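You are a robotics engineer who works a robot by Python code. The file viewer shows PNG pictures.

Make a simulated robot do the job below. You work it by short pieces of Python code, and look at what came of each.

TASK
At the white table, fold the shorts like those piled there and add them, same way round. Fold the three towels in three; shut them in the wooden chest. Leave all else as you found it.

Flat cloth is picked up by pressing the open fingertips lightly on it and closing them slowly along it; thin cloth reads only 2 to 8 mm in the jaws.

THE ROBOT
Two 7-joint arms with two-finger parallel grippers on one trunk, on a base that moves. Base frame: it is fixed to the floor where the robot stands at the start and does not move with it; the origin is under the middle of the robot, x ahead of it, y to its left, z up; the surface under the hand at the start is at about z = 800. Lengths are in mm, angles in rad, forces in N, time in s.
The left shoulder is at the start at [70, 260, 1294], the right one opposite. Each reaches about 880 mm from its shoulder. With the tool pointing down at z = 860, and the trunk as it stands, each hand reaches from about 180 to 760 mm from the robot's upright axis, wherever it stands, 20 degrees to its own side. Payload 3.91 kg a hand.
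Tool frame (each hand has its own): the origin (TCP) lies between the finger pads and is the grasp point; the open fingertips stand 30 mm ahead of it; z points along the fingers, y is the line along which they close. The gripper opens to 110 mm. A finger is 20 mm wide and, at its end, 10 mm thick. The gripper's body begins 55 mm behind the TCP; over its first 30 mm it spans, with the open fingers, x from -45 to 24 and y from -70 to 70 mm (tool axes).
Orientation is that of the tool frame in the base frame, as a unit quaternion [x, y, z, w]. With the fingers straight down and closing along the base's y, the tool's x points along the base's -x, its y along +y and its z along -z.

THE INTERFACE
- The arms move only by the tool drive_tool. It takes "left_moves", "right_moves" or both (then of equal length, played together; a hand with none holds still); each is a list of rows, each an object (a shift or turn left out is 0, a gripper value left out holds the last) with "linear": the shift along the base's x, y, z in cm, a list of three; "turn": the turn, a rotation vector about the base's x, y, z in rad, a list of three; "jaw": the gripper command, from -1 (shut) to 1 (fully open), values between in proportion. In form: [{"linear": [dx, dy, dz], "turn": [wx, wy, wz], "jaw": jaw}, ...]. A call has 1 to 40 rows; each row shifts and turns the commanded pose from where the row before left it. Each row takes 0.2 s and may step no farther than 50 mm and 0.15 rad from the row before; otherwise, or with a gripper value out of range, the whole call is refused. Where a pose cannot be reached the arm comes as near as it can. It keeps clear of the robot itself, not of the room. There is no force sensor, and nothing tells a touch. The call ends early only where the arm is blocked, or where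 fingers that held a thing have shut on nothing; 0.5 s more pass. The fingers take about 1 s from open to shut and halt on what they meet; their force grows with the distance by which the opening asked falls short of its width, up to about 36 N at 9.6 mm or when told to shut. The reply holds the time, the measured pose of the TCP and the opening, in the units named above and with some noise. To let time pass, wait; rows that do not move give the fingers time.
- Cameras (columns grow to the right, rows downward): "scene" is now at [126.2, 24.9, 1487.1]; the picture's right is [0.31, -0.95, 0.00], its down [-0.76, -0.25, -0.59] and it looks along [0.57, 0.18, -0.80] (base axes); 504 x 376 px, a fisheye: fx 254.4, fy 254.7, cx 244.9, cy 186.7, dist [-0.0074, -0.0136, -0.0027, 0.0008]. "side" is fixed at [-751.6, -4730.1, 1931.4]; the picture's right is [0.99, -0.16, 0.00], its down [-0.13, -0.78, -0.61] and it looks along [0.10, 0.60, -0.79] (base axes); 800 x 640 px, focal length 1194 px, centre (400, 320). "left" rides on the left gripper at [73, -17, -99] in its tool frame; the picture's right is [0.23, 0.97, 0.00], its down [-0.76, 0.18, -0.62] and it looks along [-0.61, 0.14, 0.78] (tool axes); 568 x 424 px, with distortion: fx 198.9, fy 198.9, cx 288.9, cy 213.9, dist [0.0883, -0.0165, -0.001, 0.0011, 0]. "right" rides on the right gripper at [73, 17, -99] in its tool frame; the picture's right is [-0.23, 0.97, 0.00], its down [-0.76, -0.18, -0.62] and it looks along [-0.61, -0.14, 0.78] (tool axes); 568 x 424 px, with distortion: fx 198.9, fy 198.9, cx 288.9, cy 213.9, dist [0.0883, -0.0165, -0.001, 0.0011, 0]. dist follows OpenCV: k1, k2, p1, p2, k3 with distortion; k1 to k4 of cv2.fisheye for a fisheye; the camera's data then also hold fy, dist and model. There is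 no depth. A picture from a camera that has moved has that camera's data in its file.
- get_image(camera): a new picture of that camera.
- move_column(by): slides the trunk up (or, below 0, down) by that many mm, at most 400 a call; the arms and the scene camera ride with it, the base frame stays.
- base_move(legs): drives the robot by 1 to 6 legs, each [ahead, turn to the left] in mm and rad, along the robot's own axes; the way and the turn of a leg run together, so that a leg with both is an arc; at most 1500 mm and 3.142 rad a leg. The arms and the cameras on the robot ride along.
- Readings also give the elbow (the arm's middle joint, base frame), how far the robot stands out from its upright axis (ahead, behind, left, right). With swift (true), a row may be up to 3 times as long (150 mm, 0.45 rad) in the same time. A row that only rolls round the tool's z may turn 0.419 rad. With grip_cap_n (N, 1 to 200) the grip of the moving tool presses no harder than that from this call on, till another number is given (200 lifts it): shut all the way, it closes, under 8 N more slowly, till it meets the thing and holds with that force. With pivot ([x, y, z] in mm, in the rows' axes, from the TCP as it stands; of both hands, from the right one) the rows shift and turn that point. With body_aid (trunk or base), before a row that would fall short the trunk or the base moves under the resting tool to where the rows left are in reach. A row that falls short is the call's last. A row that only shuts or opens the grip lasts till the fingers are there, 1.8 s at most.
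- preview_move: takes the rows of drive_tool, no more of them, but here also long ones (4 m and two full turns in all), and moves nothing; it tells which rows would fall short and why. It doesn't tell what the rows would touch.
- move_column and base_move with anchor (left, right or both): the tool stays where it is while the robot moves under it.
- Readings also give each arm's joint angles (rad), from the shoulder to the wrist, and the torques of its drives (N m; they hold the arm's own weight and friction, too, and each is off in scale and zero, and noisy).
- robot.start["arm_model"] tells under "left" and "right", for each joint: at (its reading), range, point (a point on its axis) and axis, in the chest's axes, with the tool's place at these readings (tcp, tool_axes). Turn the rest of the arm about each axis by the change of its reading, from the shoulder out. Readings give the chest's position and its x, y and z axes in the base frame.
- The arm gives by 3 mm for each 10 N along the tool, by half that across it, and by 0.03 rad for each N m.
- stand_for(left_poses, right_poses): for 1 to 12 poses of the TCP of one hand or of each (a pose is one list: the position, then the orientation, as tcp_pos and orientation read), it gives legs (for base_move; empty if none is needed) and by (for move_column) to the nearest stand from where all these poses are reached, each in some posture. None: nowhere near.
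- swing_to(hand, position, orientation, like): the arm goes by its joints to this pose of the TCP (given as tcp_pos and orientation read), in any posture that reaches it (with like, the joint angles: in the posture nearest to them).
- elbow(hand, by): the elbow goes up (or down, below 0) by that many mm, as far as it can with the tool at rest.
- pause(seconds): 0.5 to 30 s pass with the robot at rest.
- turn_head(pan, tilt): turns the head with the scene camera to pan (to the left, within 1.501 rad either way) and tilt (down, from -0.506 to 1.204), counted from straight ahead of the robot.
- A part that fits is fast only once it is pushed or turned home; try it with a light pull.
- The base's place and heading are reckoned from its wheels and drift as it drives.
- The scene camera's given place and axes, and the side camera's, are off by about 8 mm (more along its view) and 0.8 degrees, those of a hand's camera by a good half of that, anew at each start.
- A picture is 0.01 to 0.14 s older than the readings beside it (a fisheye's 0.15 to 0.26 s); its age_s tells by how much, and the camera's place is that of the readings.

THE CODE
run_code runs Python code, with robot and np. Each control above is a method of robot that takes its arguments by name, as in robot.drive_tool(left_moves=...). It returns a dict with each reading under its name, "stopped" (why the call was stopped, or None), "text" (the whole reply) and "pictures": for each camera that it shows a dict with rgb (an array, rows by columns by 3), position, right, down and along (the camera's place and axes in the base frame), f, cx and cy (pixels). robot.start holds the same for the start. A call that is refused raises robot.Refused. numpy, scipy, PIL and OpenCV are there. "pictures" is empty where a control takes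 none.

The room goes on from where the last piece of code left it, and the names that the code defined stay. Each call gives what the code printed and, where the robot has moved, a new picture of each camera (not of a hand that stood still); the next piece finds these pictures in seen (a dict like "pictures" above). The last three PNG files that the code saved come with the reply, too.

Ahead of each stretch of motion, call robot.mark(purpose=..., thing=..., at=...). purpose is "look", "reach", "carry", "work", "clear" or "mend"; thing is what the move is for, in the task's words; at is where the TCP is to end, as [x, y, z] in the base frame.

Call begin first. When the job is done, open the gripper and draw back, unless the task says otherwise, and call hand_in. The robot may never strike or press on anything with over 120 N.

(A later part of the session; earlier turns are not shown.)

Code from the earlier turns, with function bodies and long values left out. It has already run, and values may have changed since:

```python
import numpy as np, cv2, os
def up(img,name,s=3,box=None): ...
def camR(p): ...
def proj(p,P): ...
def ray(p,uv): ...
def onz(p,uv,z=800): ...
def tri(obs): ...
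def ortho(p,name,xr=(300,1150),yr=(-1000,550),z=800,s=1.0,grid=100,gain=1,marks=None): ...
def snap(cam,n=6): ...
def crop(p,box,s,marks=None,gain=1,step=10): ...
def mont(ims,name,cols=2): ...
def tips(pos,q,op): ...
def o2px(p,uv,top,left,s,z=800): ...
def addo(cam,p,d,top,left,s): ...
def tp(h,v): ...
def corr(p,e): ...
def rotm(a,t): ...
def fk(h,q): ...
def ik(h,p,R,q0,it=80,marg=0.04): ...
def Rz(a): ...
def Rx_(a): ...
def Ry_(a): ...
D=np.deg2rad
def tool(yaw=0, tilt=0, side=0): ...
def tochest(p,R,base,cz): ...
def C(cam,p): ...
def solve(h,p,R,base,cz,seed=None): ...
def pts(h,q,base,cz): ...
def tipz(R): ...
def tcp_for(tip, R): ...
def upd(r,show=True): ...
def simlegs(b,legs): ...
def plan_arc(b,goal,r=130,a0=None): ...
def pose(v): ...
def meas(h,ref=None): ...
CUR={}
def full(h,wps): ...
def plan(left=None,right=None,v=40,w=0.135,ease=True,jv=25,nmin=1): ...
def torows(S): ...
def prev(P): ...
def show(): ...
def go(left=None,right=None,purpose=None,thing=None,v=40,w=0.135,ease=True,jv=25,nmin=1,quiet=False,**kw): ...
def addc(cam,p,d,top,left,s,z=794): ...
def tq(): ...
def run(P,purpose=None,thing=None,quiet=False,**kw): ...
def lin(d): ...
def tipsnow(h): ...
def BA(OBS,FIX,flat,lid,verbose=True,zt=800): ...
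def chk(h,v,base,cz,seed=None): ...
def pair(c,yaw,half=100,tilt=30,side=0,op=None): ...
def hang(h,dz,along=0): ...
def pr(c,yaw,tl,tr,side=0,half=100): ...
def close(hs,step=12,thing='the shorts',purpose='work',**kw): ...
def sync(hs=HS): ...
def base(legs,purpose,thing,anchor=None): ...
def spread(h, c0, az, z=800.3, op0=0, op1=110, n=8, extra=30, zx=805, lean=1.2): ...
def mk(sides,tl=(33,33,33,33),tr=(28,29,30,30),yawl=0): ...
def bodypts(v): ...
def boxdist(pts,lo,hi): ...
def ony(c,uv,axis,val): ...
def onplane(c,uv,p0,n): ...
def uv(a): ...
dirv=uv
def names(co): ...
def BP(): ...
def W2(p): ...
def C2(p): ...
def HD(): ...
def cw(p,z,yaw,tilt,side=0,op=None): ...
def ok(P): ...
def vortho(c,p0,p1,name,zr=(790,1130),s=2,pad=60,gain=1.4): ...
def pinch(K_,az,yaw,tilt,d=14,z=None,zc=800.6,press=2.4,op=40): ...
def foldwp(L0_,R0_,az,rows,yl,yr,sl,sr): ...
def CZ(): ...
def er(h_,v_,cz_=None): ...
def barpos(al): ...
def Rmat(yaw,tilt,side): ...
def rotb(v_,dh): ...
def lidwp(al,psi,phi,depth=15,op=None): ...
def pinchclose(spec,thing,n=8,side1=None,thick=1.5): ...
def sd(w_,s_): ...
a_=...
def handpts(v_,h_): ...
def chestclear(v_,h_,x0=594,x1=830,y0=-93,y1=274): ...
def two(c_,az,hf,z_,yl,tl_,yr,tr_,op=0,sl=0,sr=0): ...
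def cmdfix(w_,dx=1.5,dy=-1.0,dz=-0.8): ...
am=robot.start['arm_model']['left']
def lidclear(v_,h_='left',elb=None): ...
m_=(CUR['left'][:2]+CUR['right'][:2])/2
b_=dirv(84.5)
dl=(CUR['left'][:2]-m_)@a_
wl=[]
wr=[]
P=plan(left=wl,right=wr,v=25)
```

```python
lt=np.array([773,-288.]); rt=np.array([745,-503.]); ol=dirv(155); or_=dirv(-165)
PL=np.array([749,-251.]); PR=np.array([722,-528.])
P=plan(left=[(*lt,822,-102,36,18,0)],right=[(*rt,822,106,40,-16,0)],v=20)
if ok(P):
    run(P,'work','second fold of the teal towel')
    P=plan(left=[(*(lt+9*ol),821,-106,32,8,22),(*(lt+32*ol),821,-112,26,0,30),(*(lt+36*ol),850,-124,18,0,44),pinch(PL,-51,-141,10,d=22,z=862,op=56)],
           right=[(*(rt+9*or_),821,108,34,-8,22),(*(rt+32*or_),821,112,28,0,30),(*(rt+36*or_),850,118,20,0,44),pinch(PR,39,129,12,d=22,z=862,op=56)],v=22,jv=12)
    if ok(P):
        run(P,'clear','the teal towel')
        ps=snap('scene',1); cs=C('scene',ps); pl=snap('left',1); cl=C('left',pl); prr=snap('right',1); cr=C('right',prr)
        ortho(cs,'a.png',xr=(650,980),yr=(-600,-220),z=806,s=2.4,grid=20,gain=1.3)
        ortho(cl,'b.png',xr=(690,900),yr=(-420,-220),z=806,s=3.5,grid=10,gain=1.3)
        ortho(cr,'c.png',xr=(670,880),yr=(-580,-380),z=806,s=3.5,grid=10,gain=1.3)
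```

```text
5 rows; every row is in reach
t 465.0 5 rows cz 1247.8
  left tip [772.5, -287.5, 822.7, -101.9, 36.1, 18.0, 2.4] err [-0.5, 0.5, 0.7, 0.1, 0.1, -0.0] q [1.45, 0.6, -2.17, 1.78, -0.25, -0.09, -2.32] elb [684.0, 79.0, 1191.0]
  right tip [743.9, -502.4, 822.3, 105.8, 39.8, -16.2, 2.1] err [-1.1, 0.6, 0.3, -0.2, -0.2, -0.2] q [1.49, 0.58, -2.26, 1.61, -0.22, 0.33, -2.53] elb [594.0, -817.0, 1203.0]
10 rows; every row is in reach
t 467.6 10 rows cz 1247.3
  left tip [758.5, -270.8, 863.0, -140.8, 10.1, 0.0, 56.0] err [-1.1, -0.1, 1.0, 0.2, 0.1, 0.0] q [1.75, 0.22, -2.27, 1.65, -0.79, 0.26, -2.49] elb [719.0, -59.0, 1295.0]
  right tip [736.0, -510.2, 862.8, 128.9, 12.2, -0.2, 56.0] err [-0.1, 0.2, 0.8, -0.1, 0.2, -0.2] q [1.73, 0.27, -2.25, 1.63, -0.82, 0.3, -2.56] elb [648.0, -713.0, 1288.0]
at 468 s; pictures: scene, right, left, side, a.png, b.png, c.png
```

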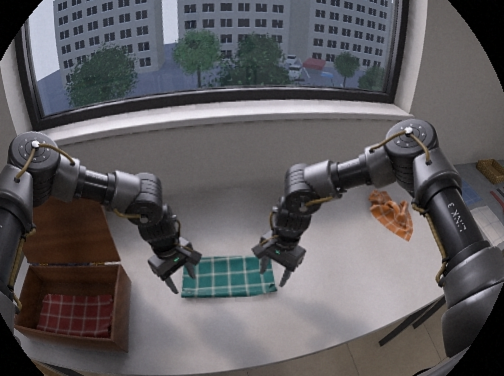

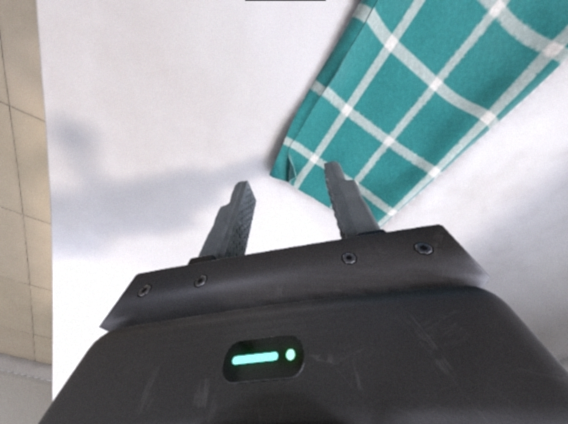

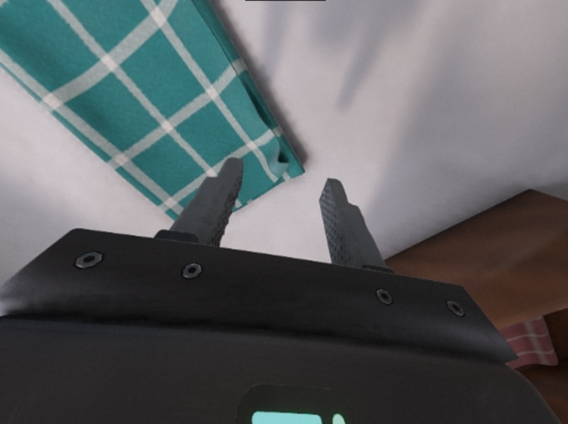

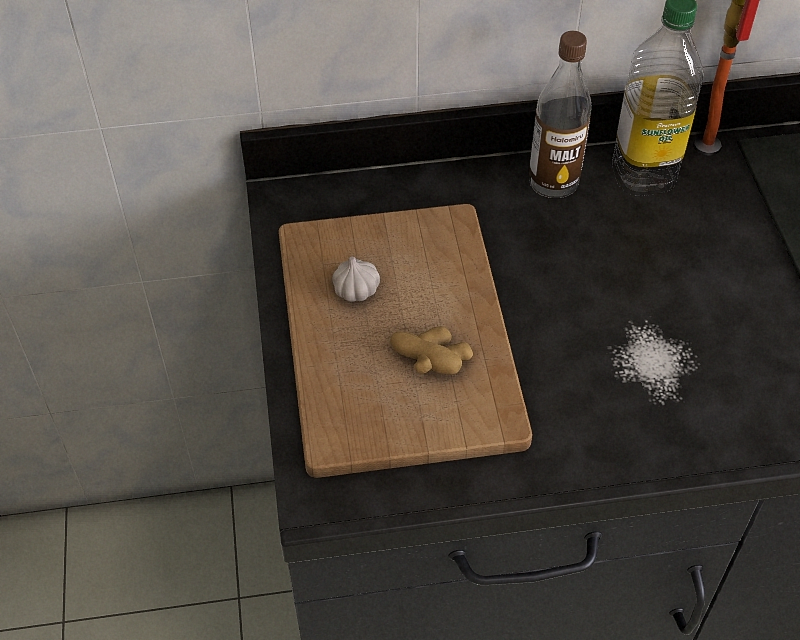

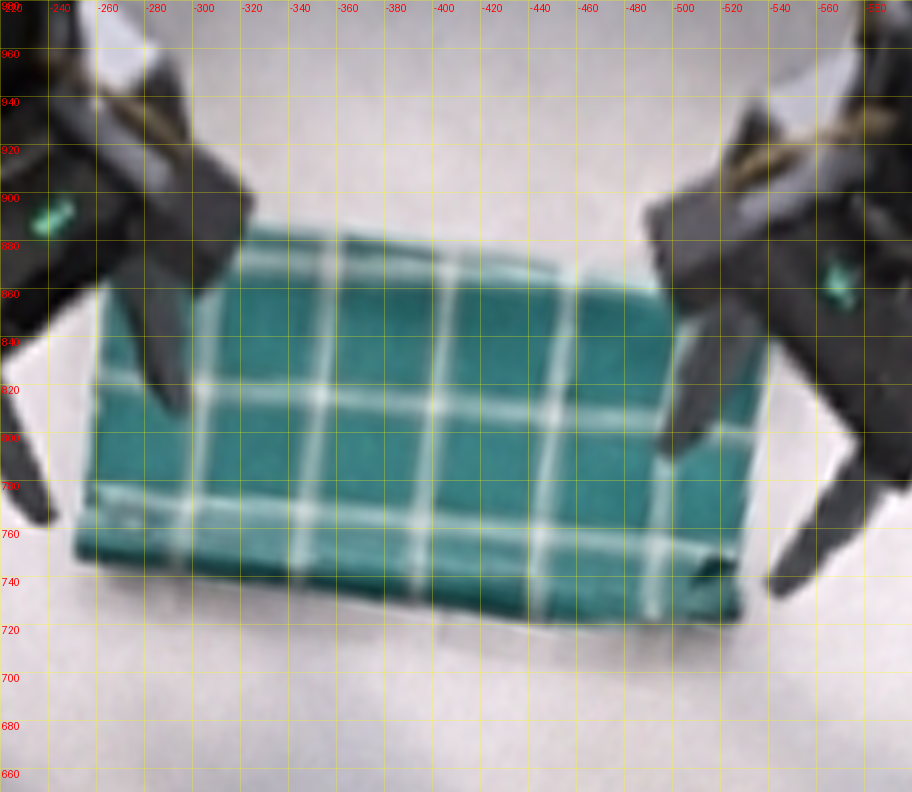

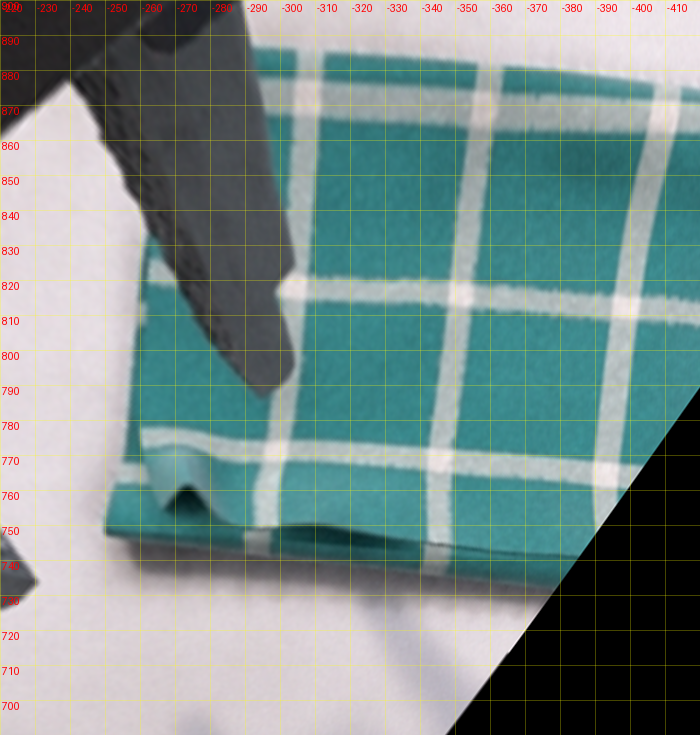

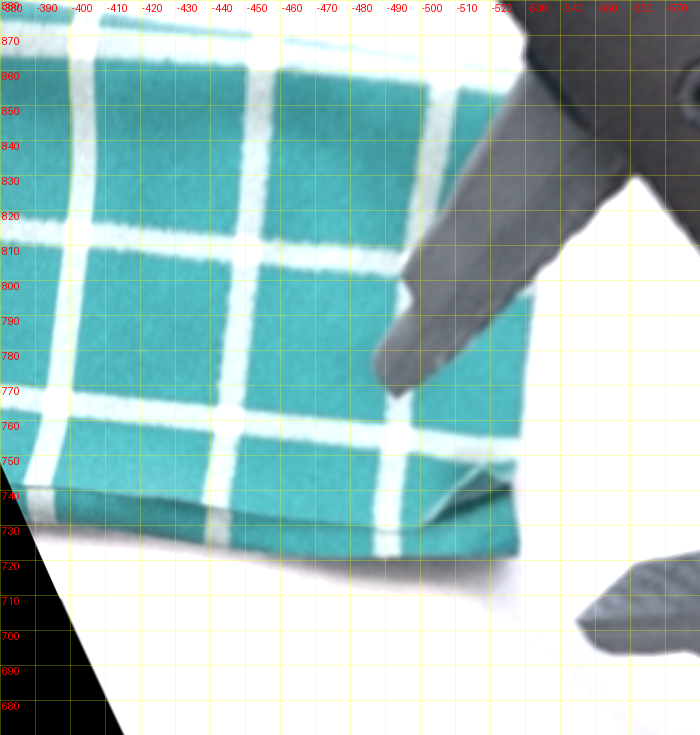

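```python
for fw in (0,60,110):
  for hd_ in (0.55,0.7):
    Bn=(BP()[0]+fw*np.cos(hd_),BP()[1]+fw*np.sin(hd_),hd_)
    print(fw,hd_,[[int(chk(h_,np.array(v_,float),Bn,1248)[0]) for h_,v_ in [('left',(x_,196,z_,yl,tl_,sd_,0)),('right',(x_,-12,z_,yr,tl_,-sd_,0))]] for x_,z_,yl,yr,tl_,sd_ in [(755,1020,-85,85,24,20),(772,935,-88,88,20,18),(710,870,-92,95,10,10),(660,836,-98,100,3,0)]])
PL=np.array([747.5,-250.]); PR=np.array([721,-528.5])
P=plan(left=[sd(pinch(PL,-51,-141,10,d=22,op=56,zc=802,press=3),3)],right=[sd(pinch(PR,39,129,12,d=22,op=56,zc=802,press=3),-3)],v=16)
if ok(P):
    run(P,'reach','the folded teal towel')
    pinchclose({'left':-51,'right':39},'the folded teal towel',n=10,side1=6,thick=3.5)
    L0_=CUR['left'][:2].copy(); R0_=CUR['right'][:2].copy(); print(L0_,R0_,np.linalg.norm(L0_-R0_))
    a_=dirv(-5.5); b_=dirv(84.5)
    go(left=[(*(L0_+15*a_+2*b_),850,-122,20,0,0)],right=[(*(R0_+15*a_-2*b_),850,111,20,0,0)],purpose='carry',thing='the folded teal towel',v=20)
```

```text
0 0.55 [[0, 0], [0, 0], [0, 0], [0, 0]]
0 0.7 [[0, 0], [0, 0], [0, 0], [0, 0]]
60 0.55 [[0, 0], [0, 0], [0, 0], [35, 0]]
60 0.7 [[0, 0], [0, 0], [0, 0], [11, 0]]
110 0.55 [[0, 0], [0, 0], [0, 0], [55, 0]]
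110 0.7 [[0, 0], [21, 0], [28, 0], [38, 0]]
6 rows; every row is in reach
t 469.0 6 rows cz 1247.6
  left tip [757.5, -268.9, 803.5, -141.2, 10.1, 2.7, 56.0] err [-0.7, 0.8, 2.8, -0.2, 0.1, -0.3] q [1.63, 0.22, -2.3, 1.59, -0.72, 0.16, -2.56] elb [722.0, -57.0, 1248.0]
  right tip [735.0, -510.4, 804.0, 129.1, 12.0, -3.1, 56.0] err [-0.1, 0.6, 2.9, 0.1, 0.0, -0.1] q [1.61, 0.28, -2.27, 1.58, -0.73, 0.19, -2.62] elb [649.0, -716.0, 1242.0]
t 471.5 12 rows cz 1247.3
  left tip [772.4, -288.2, 804.1, -141.1, 10.2, 6.0, 3.1] err [-1.1, 0.5, 3.4, -0.1, 0.2, 0.0] q [1.61, 0.21, -2.28, 1.55, -0.68, 0.15, -2.57] elb [723.0, -61.9, 1243.0]
  right tip [752.7, -494.7, 804.4, 128.8, 11.7, -6.0, 3.5] err [-1.4, 0.8, 3.3, -0.2, -0.3, -0.0] q [1.6, 0.26, -2.26, 1.54, -0.7, 0.17, -2.63] elb [651.0, -709.0, 1238.0]
[ 773.56583364 -288.72662392] [ 754.12169104 -495.51265068] 207.69818378071886
t 473.2 5 rows cz 1247.3
  left tip [788.0, -287.8, 851.4, -122.2, 20.3, -0.0, 3.1] err [-0.7, 0.4, 1.4, -0.2, 0.3, -0.0] q [1.64, 0.3, -2.17, 1.48, -0.74, 0.37, -2.34] elb [720.0, -31.0, 1254.0]
  right tip [768.6, -498.2, 851.1, 111.1, 19.9, -0.1, 3.1] err [-0.3, 0.8, 1.1, 0.1, -0.1, -0.1] q [1.63, 0.33, -2.15, 1.48, -0.78, 0.37, -2.4] elb [644.0, -730.0, 1252.0]
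at 473 s; pictures: scene, right, left, side
```

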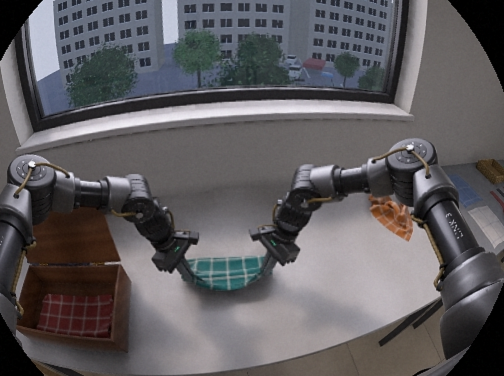

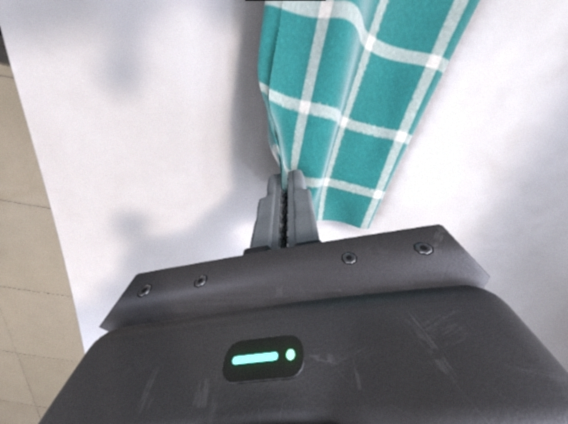

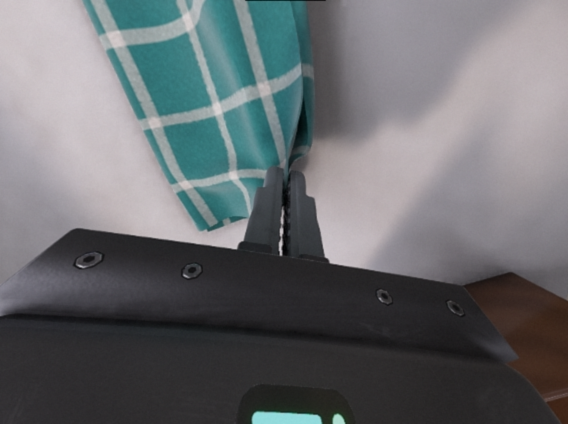

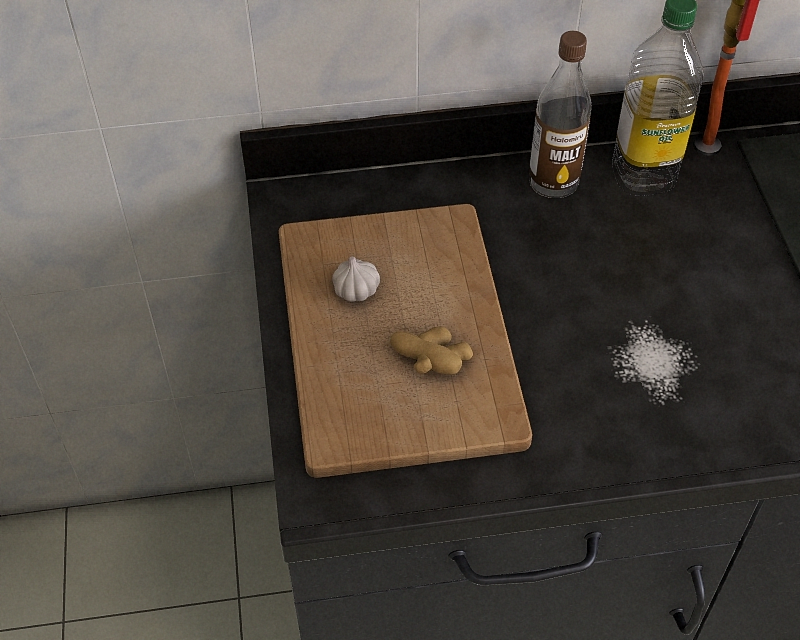

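```python
def cwtwo(c_,az,hf,z_,yl,tl_,yr,tr_,op=0,sl=0,sr=0): return two(W2(c_),az+HD(),hf,z_,yl+HD(),tl_,yr+HD(),tr_,op,sl,sr)
m_=(L0_+R0_)/2
W_=[two(m_+38*a_,84.5,107,925,-102,24,92,26),two(m_+15*a_,80,107,985,-98,26,84,30,sl=5,sr=-5),cwtwo((470,-15),74,107,1040,-104,26,74,30,sl=6,sr=-6)]
print([lidclear(w_[0]) for w_ in W_])
P=plan(left=[w_[0] for w_ in W_],right=[w_[1] for w_ in W_],v=32)
if min(lidclear(w_[0]) for w_ in W_)>20 and ok(P):
    run(P,'carry','the folded teal towel to the wooden chest')
    base([[0,0.73]],'carry','the folded teal towel to the wooden chest'); show()
    ps=snap('scene',1); cs=C('scene',ps)
    ortho(cs,'a.png',xr=(540,880),yr=(-130,330),z=897,s=2,grid=20,gain=1.6)
```

```text
[50, 89, 128]
10 rows; every row is in reach
t 475.5 10 rows cz 1248.9
  left tip [754.2, -293.5, 1041.6, -109.6, 26.1, 6.0, 3.1] err [-0.6, 0.3, 1.6, 0.2, 0.1, 0.0] q [1.92, 0.54, -1.92, 1.93, -0.83, 0.31, -1.92] elb [681.0, 57.0, 1356.0]
  right tip [674.9, -492.2, 1041.0, 68.2, 29.9, -6.3, 3.1] err [-0.5, 0.3, 1.0, 0.0, -0.1, -0.3] q [1.93, 0.69, -1.87, 2.36, -0.87, -0.13, -1.25] elb [558.0, -844.0, 1350.0]
t 478.1 base [245.4, -328.1, 0.608] stopped None []
  left tip [605.6, 30.7, 1040.8, -68.6, 26.1, 6.0, 3.1] err [0.0, 0.0, 0.0, 0.0, 0.0, 0.0] q [1.92, 0.54, -1.92, 1.93, -0.83, 0.3, -1.92] elb [320.0, 248.0, 1355.0]
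  right tip [676.3, -171.8, 1040.8, 109.3, 29.9, -6.1, 3.1] err [0.0, 0.0, 0.0, 0.0, 0.0, 0.0] q [1.93, 0.7, -1.87, 2.37, -0.87, -0.13, -1.24] elb [819.0, -513.0, 1350.0]
at 478 s; pictures: scene, right, left, side, a.png
```

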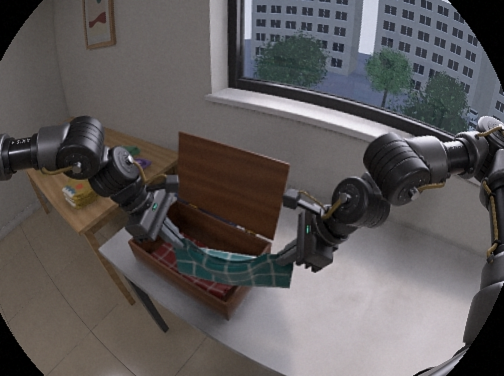

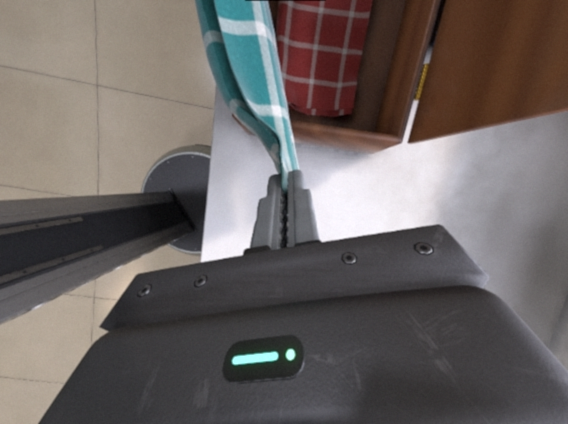

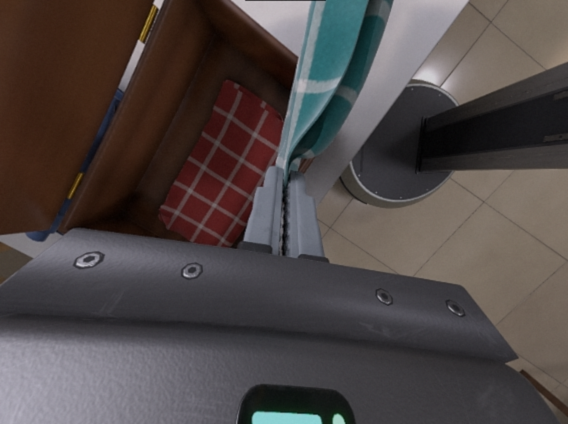

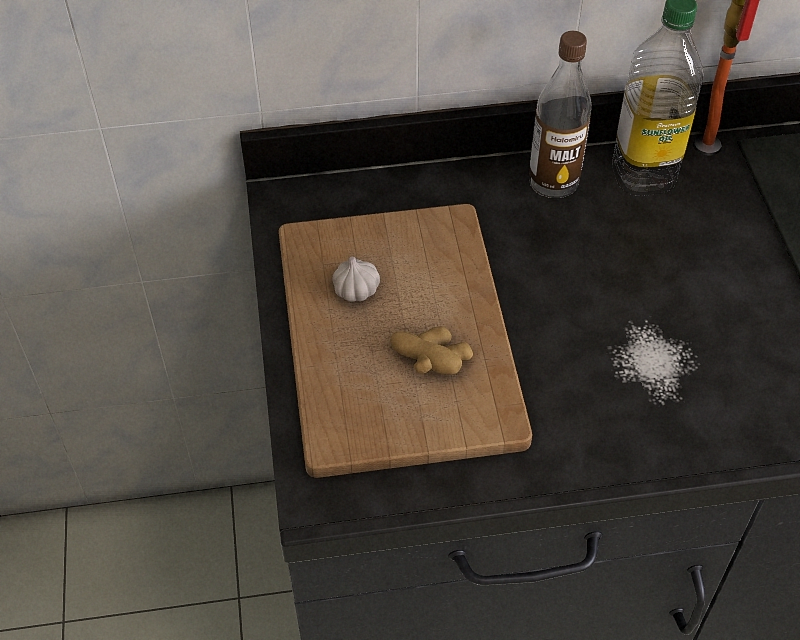

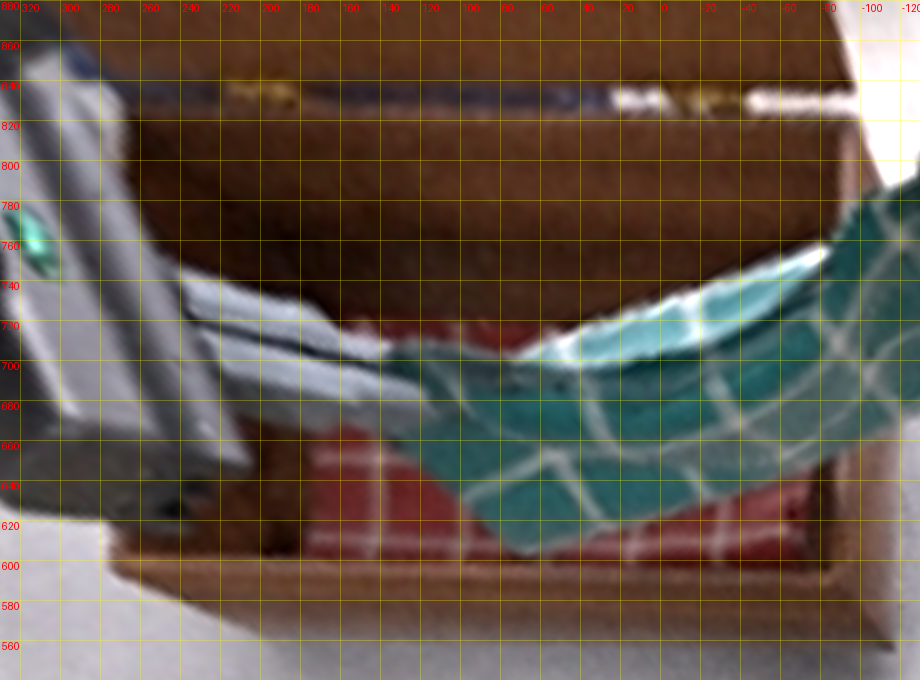

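```python
cl=C('left',seen['left']); print(np.round([onz(cl,u_,814)[0][:2] for u_ in [(225,79),(160,210),(283,112)]]))
W_=[two((690,15),98,108,1035,-78,26,99,28,sl=12,sr=-12),two((748,88),89,108.5,1010,-86,24,90,25,sl=18,sr=-18),two((772,92),88.8,108.5,948,-88,20,89,20,sl=18,sr=-18)]
W2_=[two((764,92),88.8,108.5,916,-90,17,91,17,sl=16,sr=-16),two((712,92),88.8,108,872,-94,10,94,10,sl=8,sr=-8),two((662,93),88.8,107,836,-98,3,98,3)]
CH=dict(x0=591,x1=829,y0=-97,y1=272)
for l_,r_2 in W_+W2_: print(chestclear(l_,'left',**CH),chestclear(r_2,'right',**CH),lidclear(l_),lidclear(r_2,'right'))
P=plan(left=[w_[0] for w_ in W_],right=[w_[1] for w_ in W_],v=34)
if ok(P): run(P,'carry','the folded teal towel into the wooden chest')
```

```text
[[771. -42.]
 [765. 209.]
 [668. -54.]]
[145, 191, 242, 187, 158] [162, 169, 130, 373, 122] 178 138
[158, 126, 296, 119, 78] [158, 127, 120, 296, 76] 103 104
[123, 61, 283, 68, 40] [121, 63, 76, 274, 43] 65 69
[102, 46, 271, 54, 37] [100, 50, 62, 265, 40] 62 66
[55, 72, 235, 39, 64] [52, 75, 40, 227, 68] 91 95
[20, 82, 199, 20, 91] [20, 86, 25, 188, 95] 119 124
11 rows; every row is in reach
t 480.8 11 rows cz 1248.4
  left tip [774.2, 199.7, 947.5, -88.1, 20.0, 18.1, 3.1] err [-0.1, -0.7, -0.5, -0.1, 0.0, 0.1] q [1.65, 0.11, -2.33, 0.63, -0.6, 0.92, -2.75] elb [454.0, 157.0, 1258.0]
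  right tip [769.7, -15.6, 947.9, 89.0, 20.3, -18.0, 3.1] err [-0.0, 0.9, -0.1, 0.0, 0.3, -0.0] q [1.77, 0.14, -2.01, 1.67, -1.01, -0.29, -1.06] elb [774.0, -309.0, 1310.0]
at 481 s; pictures: scene, right, left, side
```

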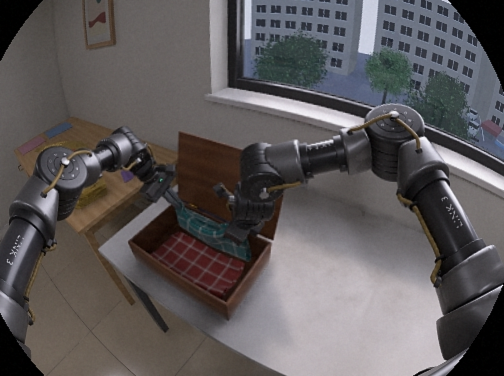

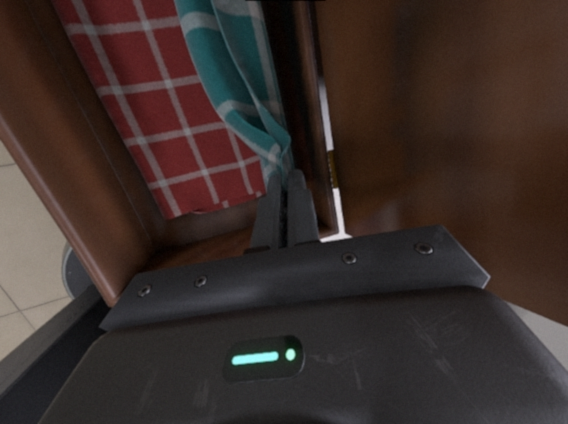

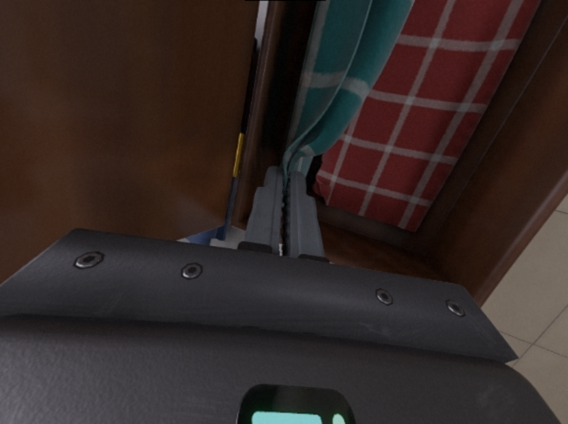

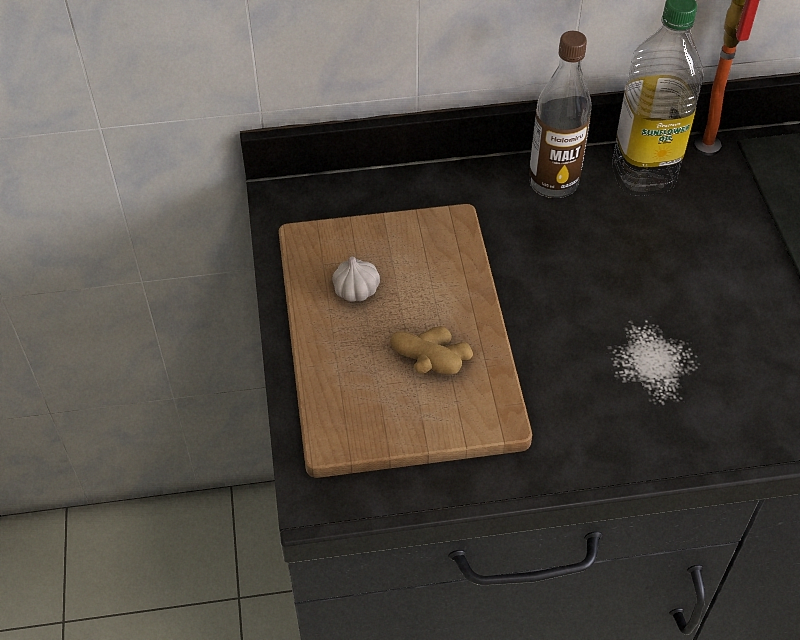

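```python
W2_=[two((756,93),88.8,108.5,920,-88,17,91,17,sl=15,sr=-15),two((710,93),88.8,108,876,-90,10,94,10,sl=8,sr=-8),two((664,94),88.8,107,837,-92,3,98,3)]
P=plan(left=[w_[0] for w_ in W2_],right=[w_[1] for w_ in W2_],v=22)
if ok(P): run(P,'carry','the folded teal towel into the wooden chest')
```

```text
9 rows; every row is in reach
t 483.3 9 rows cz 1248.8
  left tip [665.6, 201.4, 836.3, -92.0, 3.2, 0.1, 3.1] err [-0.6, 0.5, -0.7, -0.0, 0.2, 0.1] q [1.64, 0.11, -2.46, 1.0, -0.78, 0.55, -2.72] elb [452.0, 159.0, 1251.0]
  right tip [661.4, -12.0, 837.0, 97.9, 2.8, -0.3, 3.1] err [-0.3, 1.0, 0.0, -0.1, -0.2, -0.3] q [1.57, -0.11, -2.05, 1.33, -1.06, 0.09, -1.2] elb [720.0, -232.0, 1235.0]
at 483 s; pictures: scene, right, left, side
```

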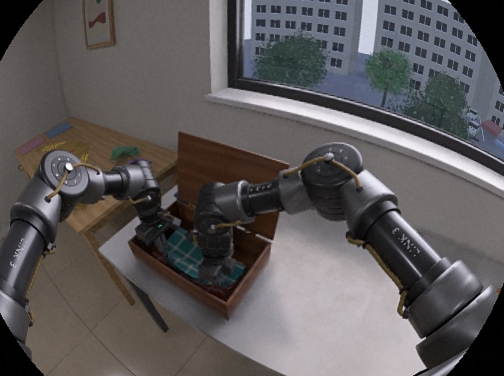

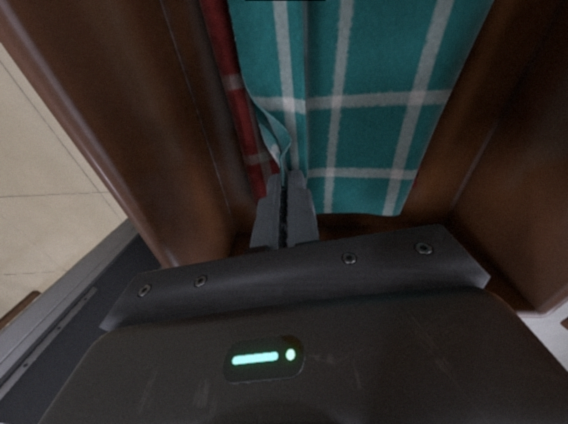

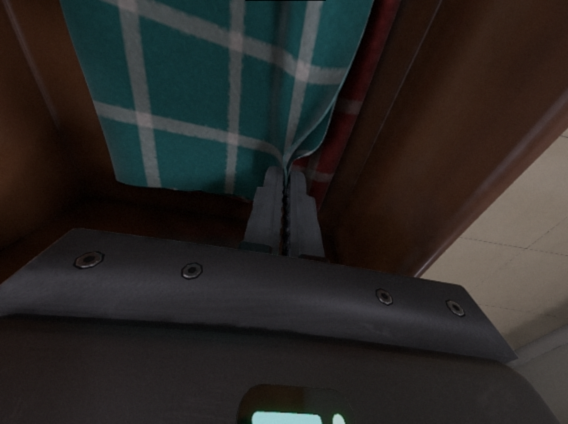

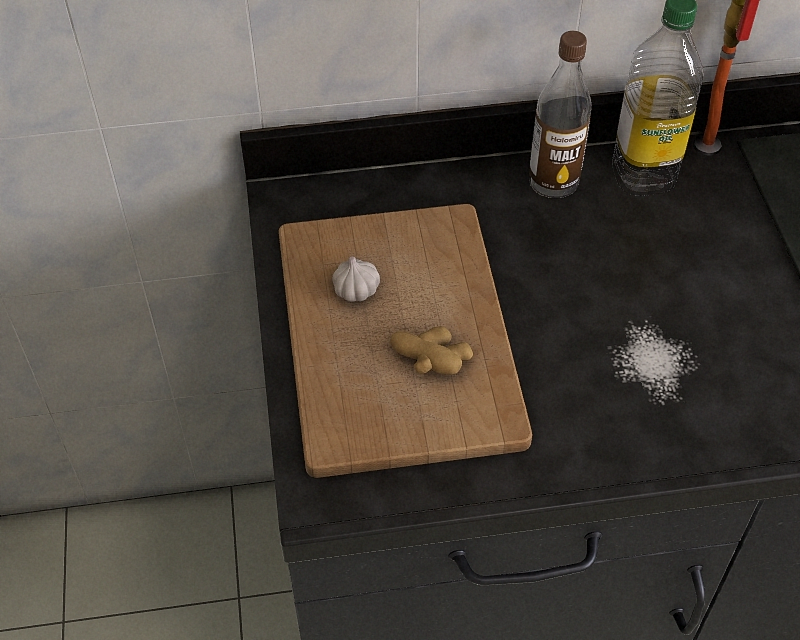

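```python
W3_=[two((659,94),88.8,108,837,-92,2,98,2,op=22),two((657,94),88.8,110,842,-92,2,98,2,op=40),two((660,94),88.8,110,885,-90,2,96,2,op=40),two((672,88),88.8,108,965,-80,10,85,8,op=42)]
print([(chestclear(l_,'left',**CH),chestclear(r_2,'right',**CH)) for l_,r_2 in W3_])
P=plan(left=[w_[0] for w_ in W3_],right=[w_[1] for w_ in W3_],v=30,jv=12)
if ok(P):
    run(P,'clear','the teal towel in the wooden chest')
    pl=snap('left',2); cl=C('left',pl); prr=snap('right',2); cr=C('right',prr)
    ortho(cl,'a.png',xr=(590,830),yr=(-90,280),z=822,s=2.5,grid=20,gain=2.2)
    ortho(cr,'b.png',xr=(590,830),yr=(-90,280),z=822,s=2.5,grid=20,gain=2.2)
```

```text
[([22, 89, 202, 24, 99], [22, 90, 27, 186, 99]), ([17, 93, 205, 28, 102], [11, 93, 31, 190, 102]), ([26, 112, 223, 48, 110], [22, 112, 58, 209, 110]), ([77, 132, 277, 83, 117], [75, 136, 85, 278, 121])]
9 rows; every row is in reach
t 485.7 9 rows cz 1248.7
  left tip [674.0, 196.4, 964.9, -80.1, 10.3, -0.1, 42.3] err [-0.3, 0.5, -0.1, -0.1, 0.3, -0.1] q [1.85, 0.18, -2.36, 1.06, -0.91, 0.74, -2.57] elb [428.0, 173.0, 1330.0]
  right tip [669.5, -19.7, 965.5, 84.9, 8.0, -0.1, 42.0] err [-0.2, 0.3, 0.5, -0.1, -0.0, -0.1] q [1.77, 0.04, -1.85, 1.59, -1.19, 0.1, -0.87] elb [749.0, -274.0, 1315.0]
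at 486 s; pictures: scene, right, left, side, a.png, b.png
```

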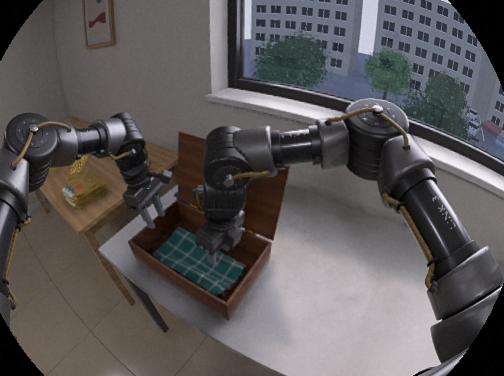

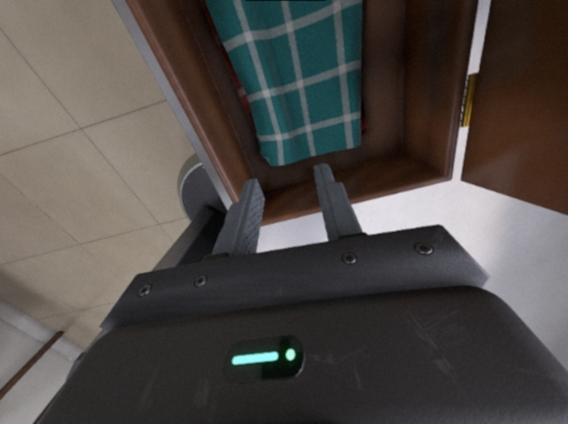

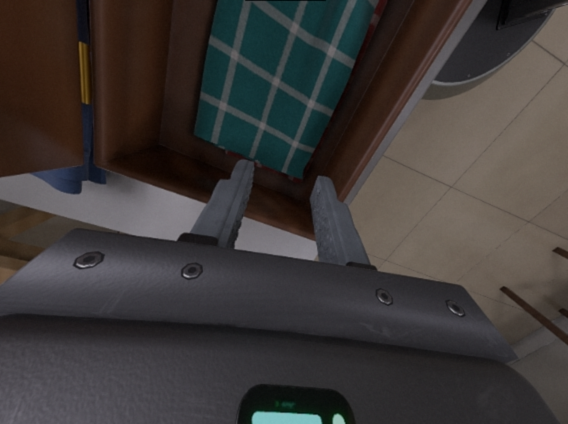

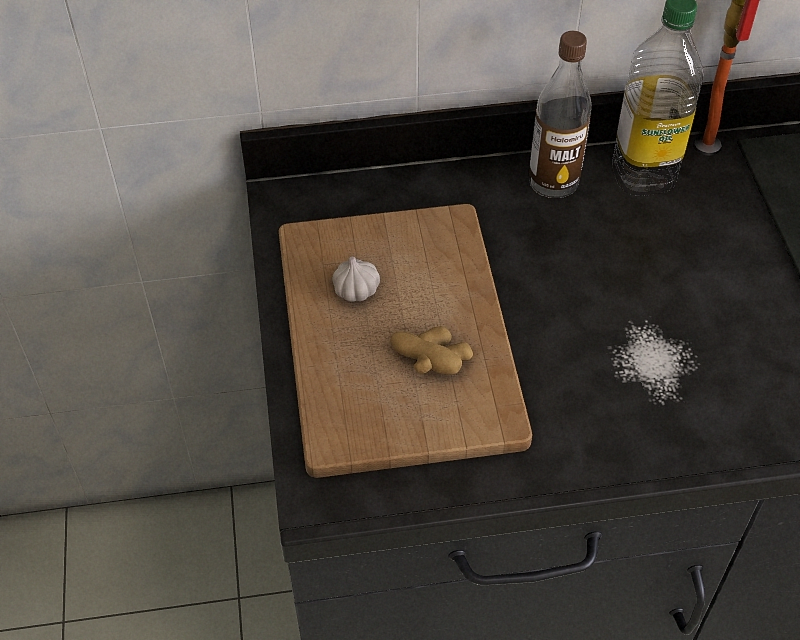

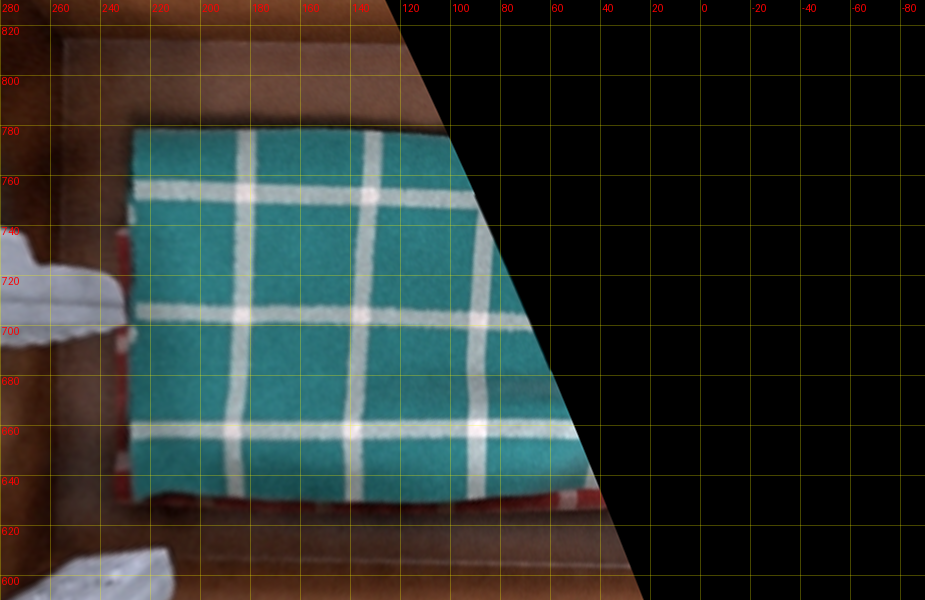

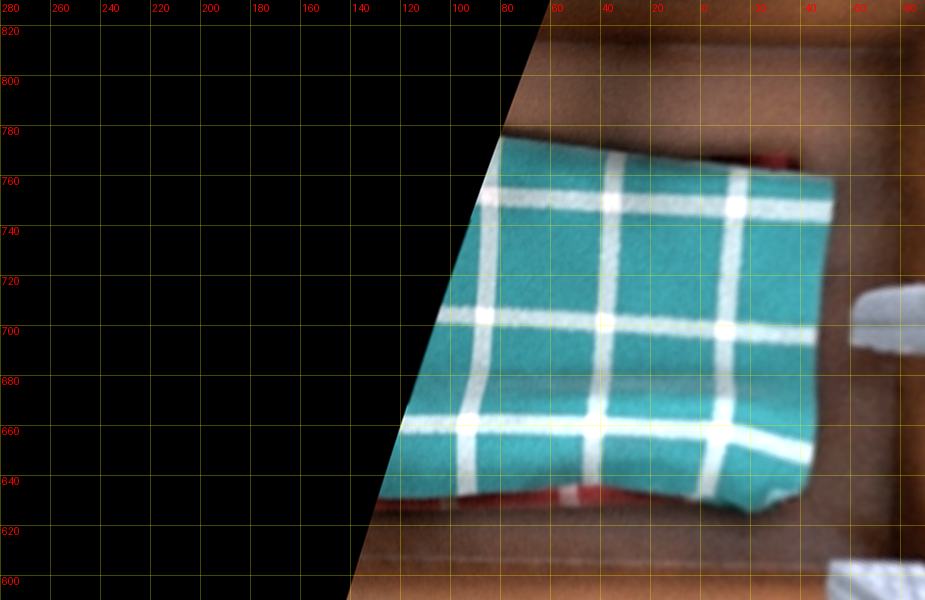

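```python
P=plan(left=[(650,170,1020,-62,20,0,46),(605,115,1085,-48,36,0,48),cw((455,150),1140,-75,50,0,50)],right=[(700,-180,1020,55,14,0,44),(880,-400,1010,10,26,0,44),cw((560,-625),975,-68,38,0,46)],v=46,w=0.145)
if ok(P):
    run(P,'reach','the orange towel')
    base([[0,-0.72]],'reach','the orange towel'); show()
    ps=snap('scene',2); cs=C('scene',ps); prr=snap('right',2); cr=C('right',prr)
    ortho(cr,'a.png',xr=(720,1120),yr=(-1300,-980),z=805,s=2.6,grid=20,gain=1.2)
```

```text
17 rows; every row is in reach
t 490.5 17 rows cz 1249.4
  left tip [532.9, 55.1, 1140.0, -40.2, 50.1, -0.1, 50.0] err [-0.2, 0.3, 0.0, -0.0, 0.1, -0.1] q [1.91, 1.05, -1.7, 2.28, -0.69, 0.22, -1.45] elb [140.0, 297.0, 1317.0]
  right tip [1062.2, -520.4, 974.7, -33.3, 38.1, 0.1, 45.8] err [0.1, 0.9, -0.3, -0.1, 0.1, 0.1] q [1.9, 0.95, -2.26, 1.55, -1.29, -0.45, 0.21] elb [813.0, -609.0, 1308.0]
t 493.2 base [246.4, -333.2, -0.095] stopped None []
  left tip [714.7, -225.3, 1140.3, -80.8, 50.0, -0.2, 50.0] err [0.0, 0.0, 0.0, 0.0, 0.0, 0.0] q [1.91, 1.05, -1.7, 2.28, -0.69, 0.22, -1.45] elb [575.0, 215.0, 1317.0]
  right tip [740.6, -1006.0, 974.3, -74.0, 38.1, 0.1, 45.8] err [0.0, 0.0, 0.0, 0.0, 0.0, 0.0] q [1.9, 0.95, -2.26, 1.55, -1.29, -0.46, 0.21] elb [493.0, -911.0, 1308.0]
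at 493 s; pictures: scene, right, left, side, a.png
```

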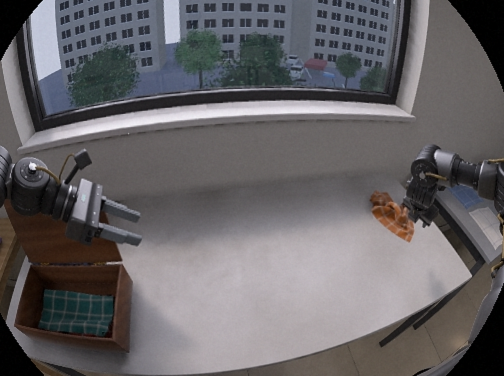

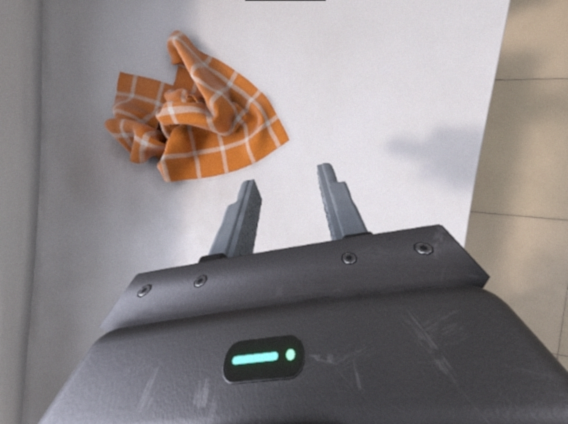

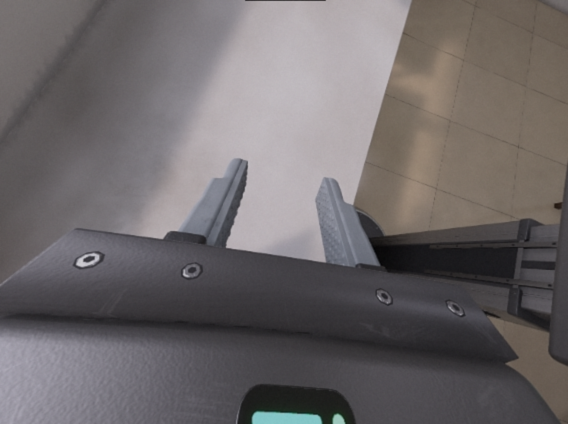

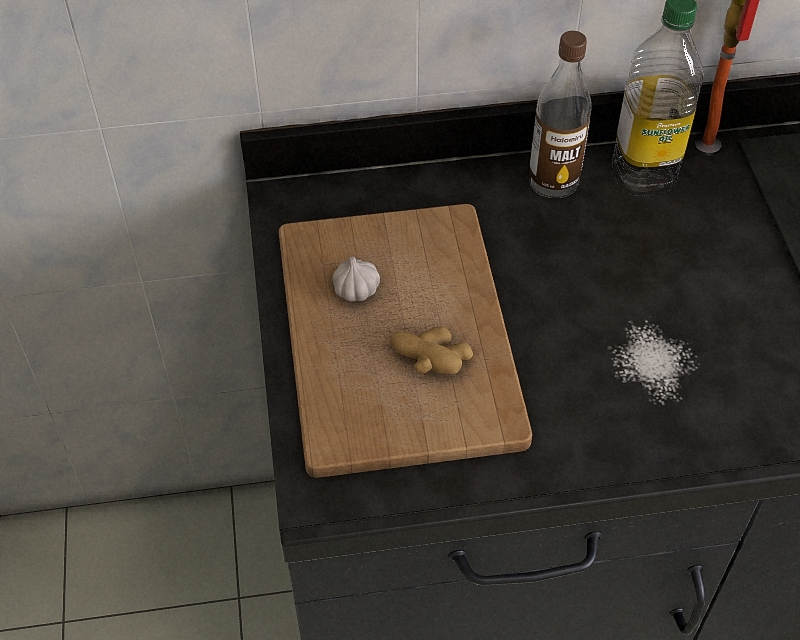

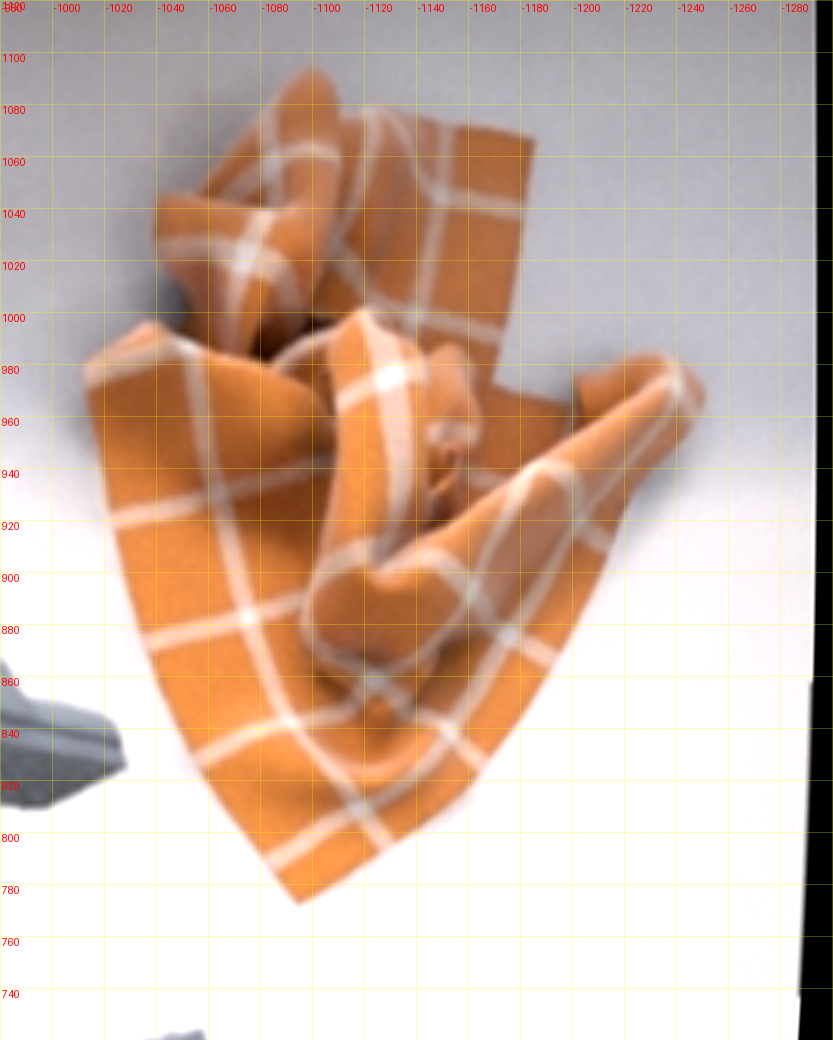

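```python
OA=np.array([772,-1095.])
print([(yw,tl_,er('right',pinch(OA,-10,yw,tl_,d=17))) for yw in (-90,-80,-70) for tl_ in (32,40,46)])
print([(yw,tl_,sd_,er('right',cw((545,-130),1335,yw,tl_,sd_))) for yw,tl_,sd_ in [(90,0,-50),(120,0,-50),(155,0,-50),(155,20,-45)]])
w_=pinch(OA,-10,-76,42,d=17,z=845,op=46)
P=plan(right=[(w_[0]-4,w_[1]+14,*w_[2:])],v=35)
if ok(P):
    run(P,'reach','a corner of the orange towel')
    p1=snap('right',2); c1=C('right',p1)
    ortho(c1,'a.png',xr=(730,890),yr=(-1190,-1030),z=801,s=5,grid=10,gain=1.1)
```

```text
[(-90, 32, 0), (-90, 40, 0), (-90, 46, 0), (-80, 32, 0), (-80, 40, 0), (-80, 46, 0), (-70, 32, 0), (-70, 40, 0), (-70, 46, 0)]
[(90, 0, -50, 0), (120, 0, -50, 0), (155, 0, -50, 63), (155, 20, -45, 6)]
7 rows; every row is in reach
t 495.6 7 rows cz 1247.9
  left tip [714.8, -224.8, 1140.3, -80.8, 50.1, -0.1, 50.0] err [0.1, 0.5, -0.1, 0.0, 0.1, 0.1] q [1.91, 1.05, -1.7, 2.28, -0.7, 0.23, -1.44] elb [574.0, 215.0, 1316.0]
  right tip [786.1, -1090.8, 845.2, -76.0, 42.0, 0.1, 45.8] err [-0.3, -0.0, 0.2, 0.0, -0.0, 0.1] q [1.45, 0.8, -2.17, 0.9, -0.87, -0.39, -0.12] elb [542.0, -875.0, 1198.0]
at 496 s; pictures: scene, right, side, a.png
```

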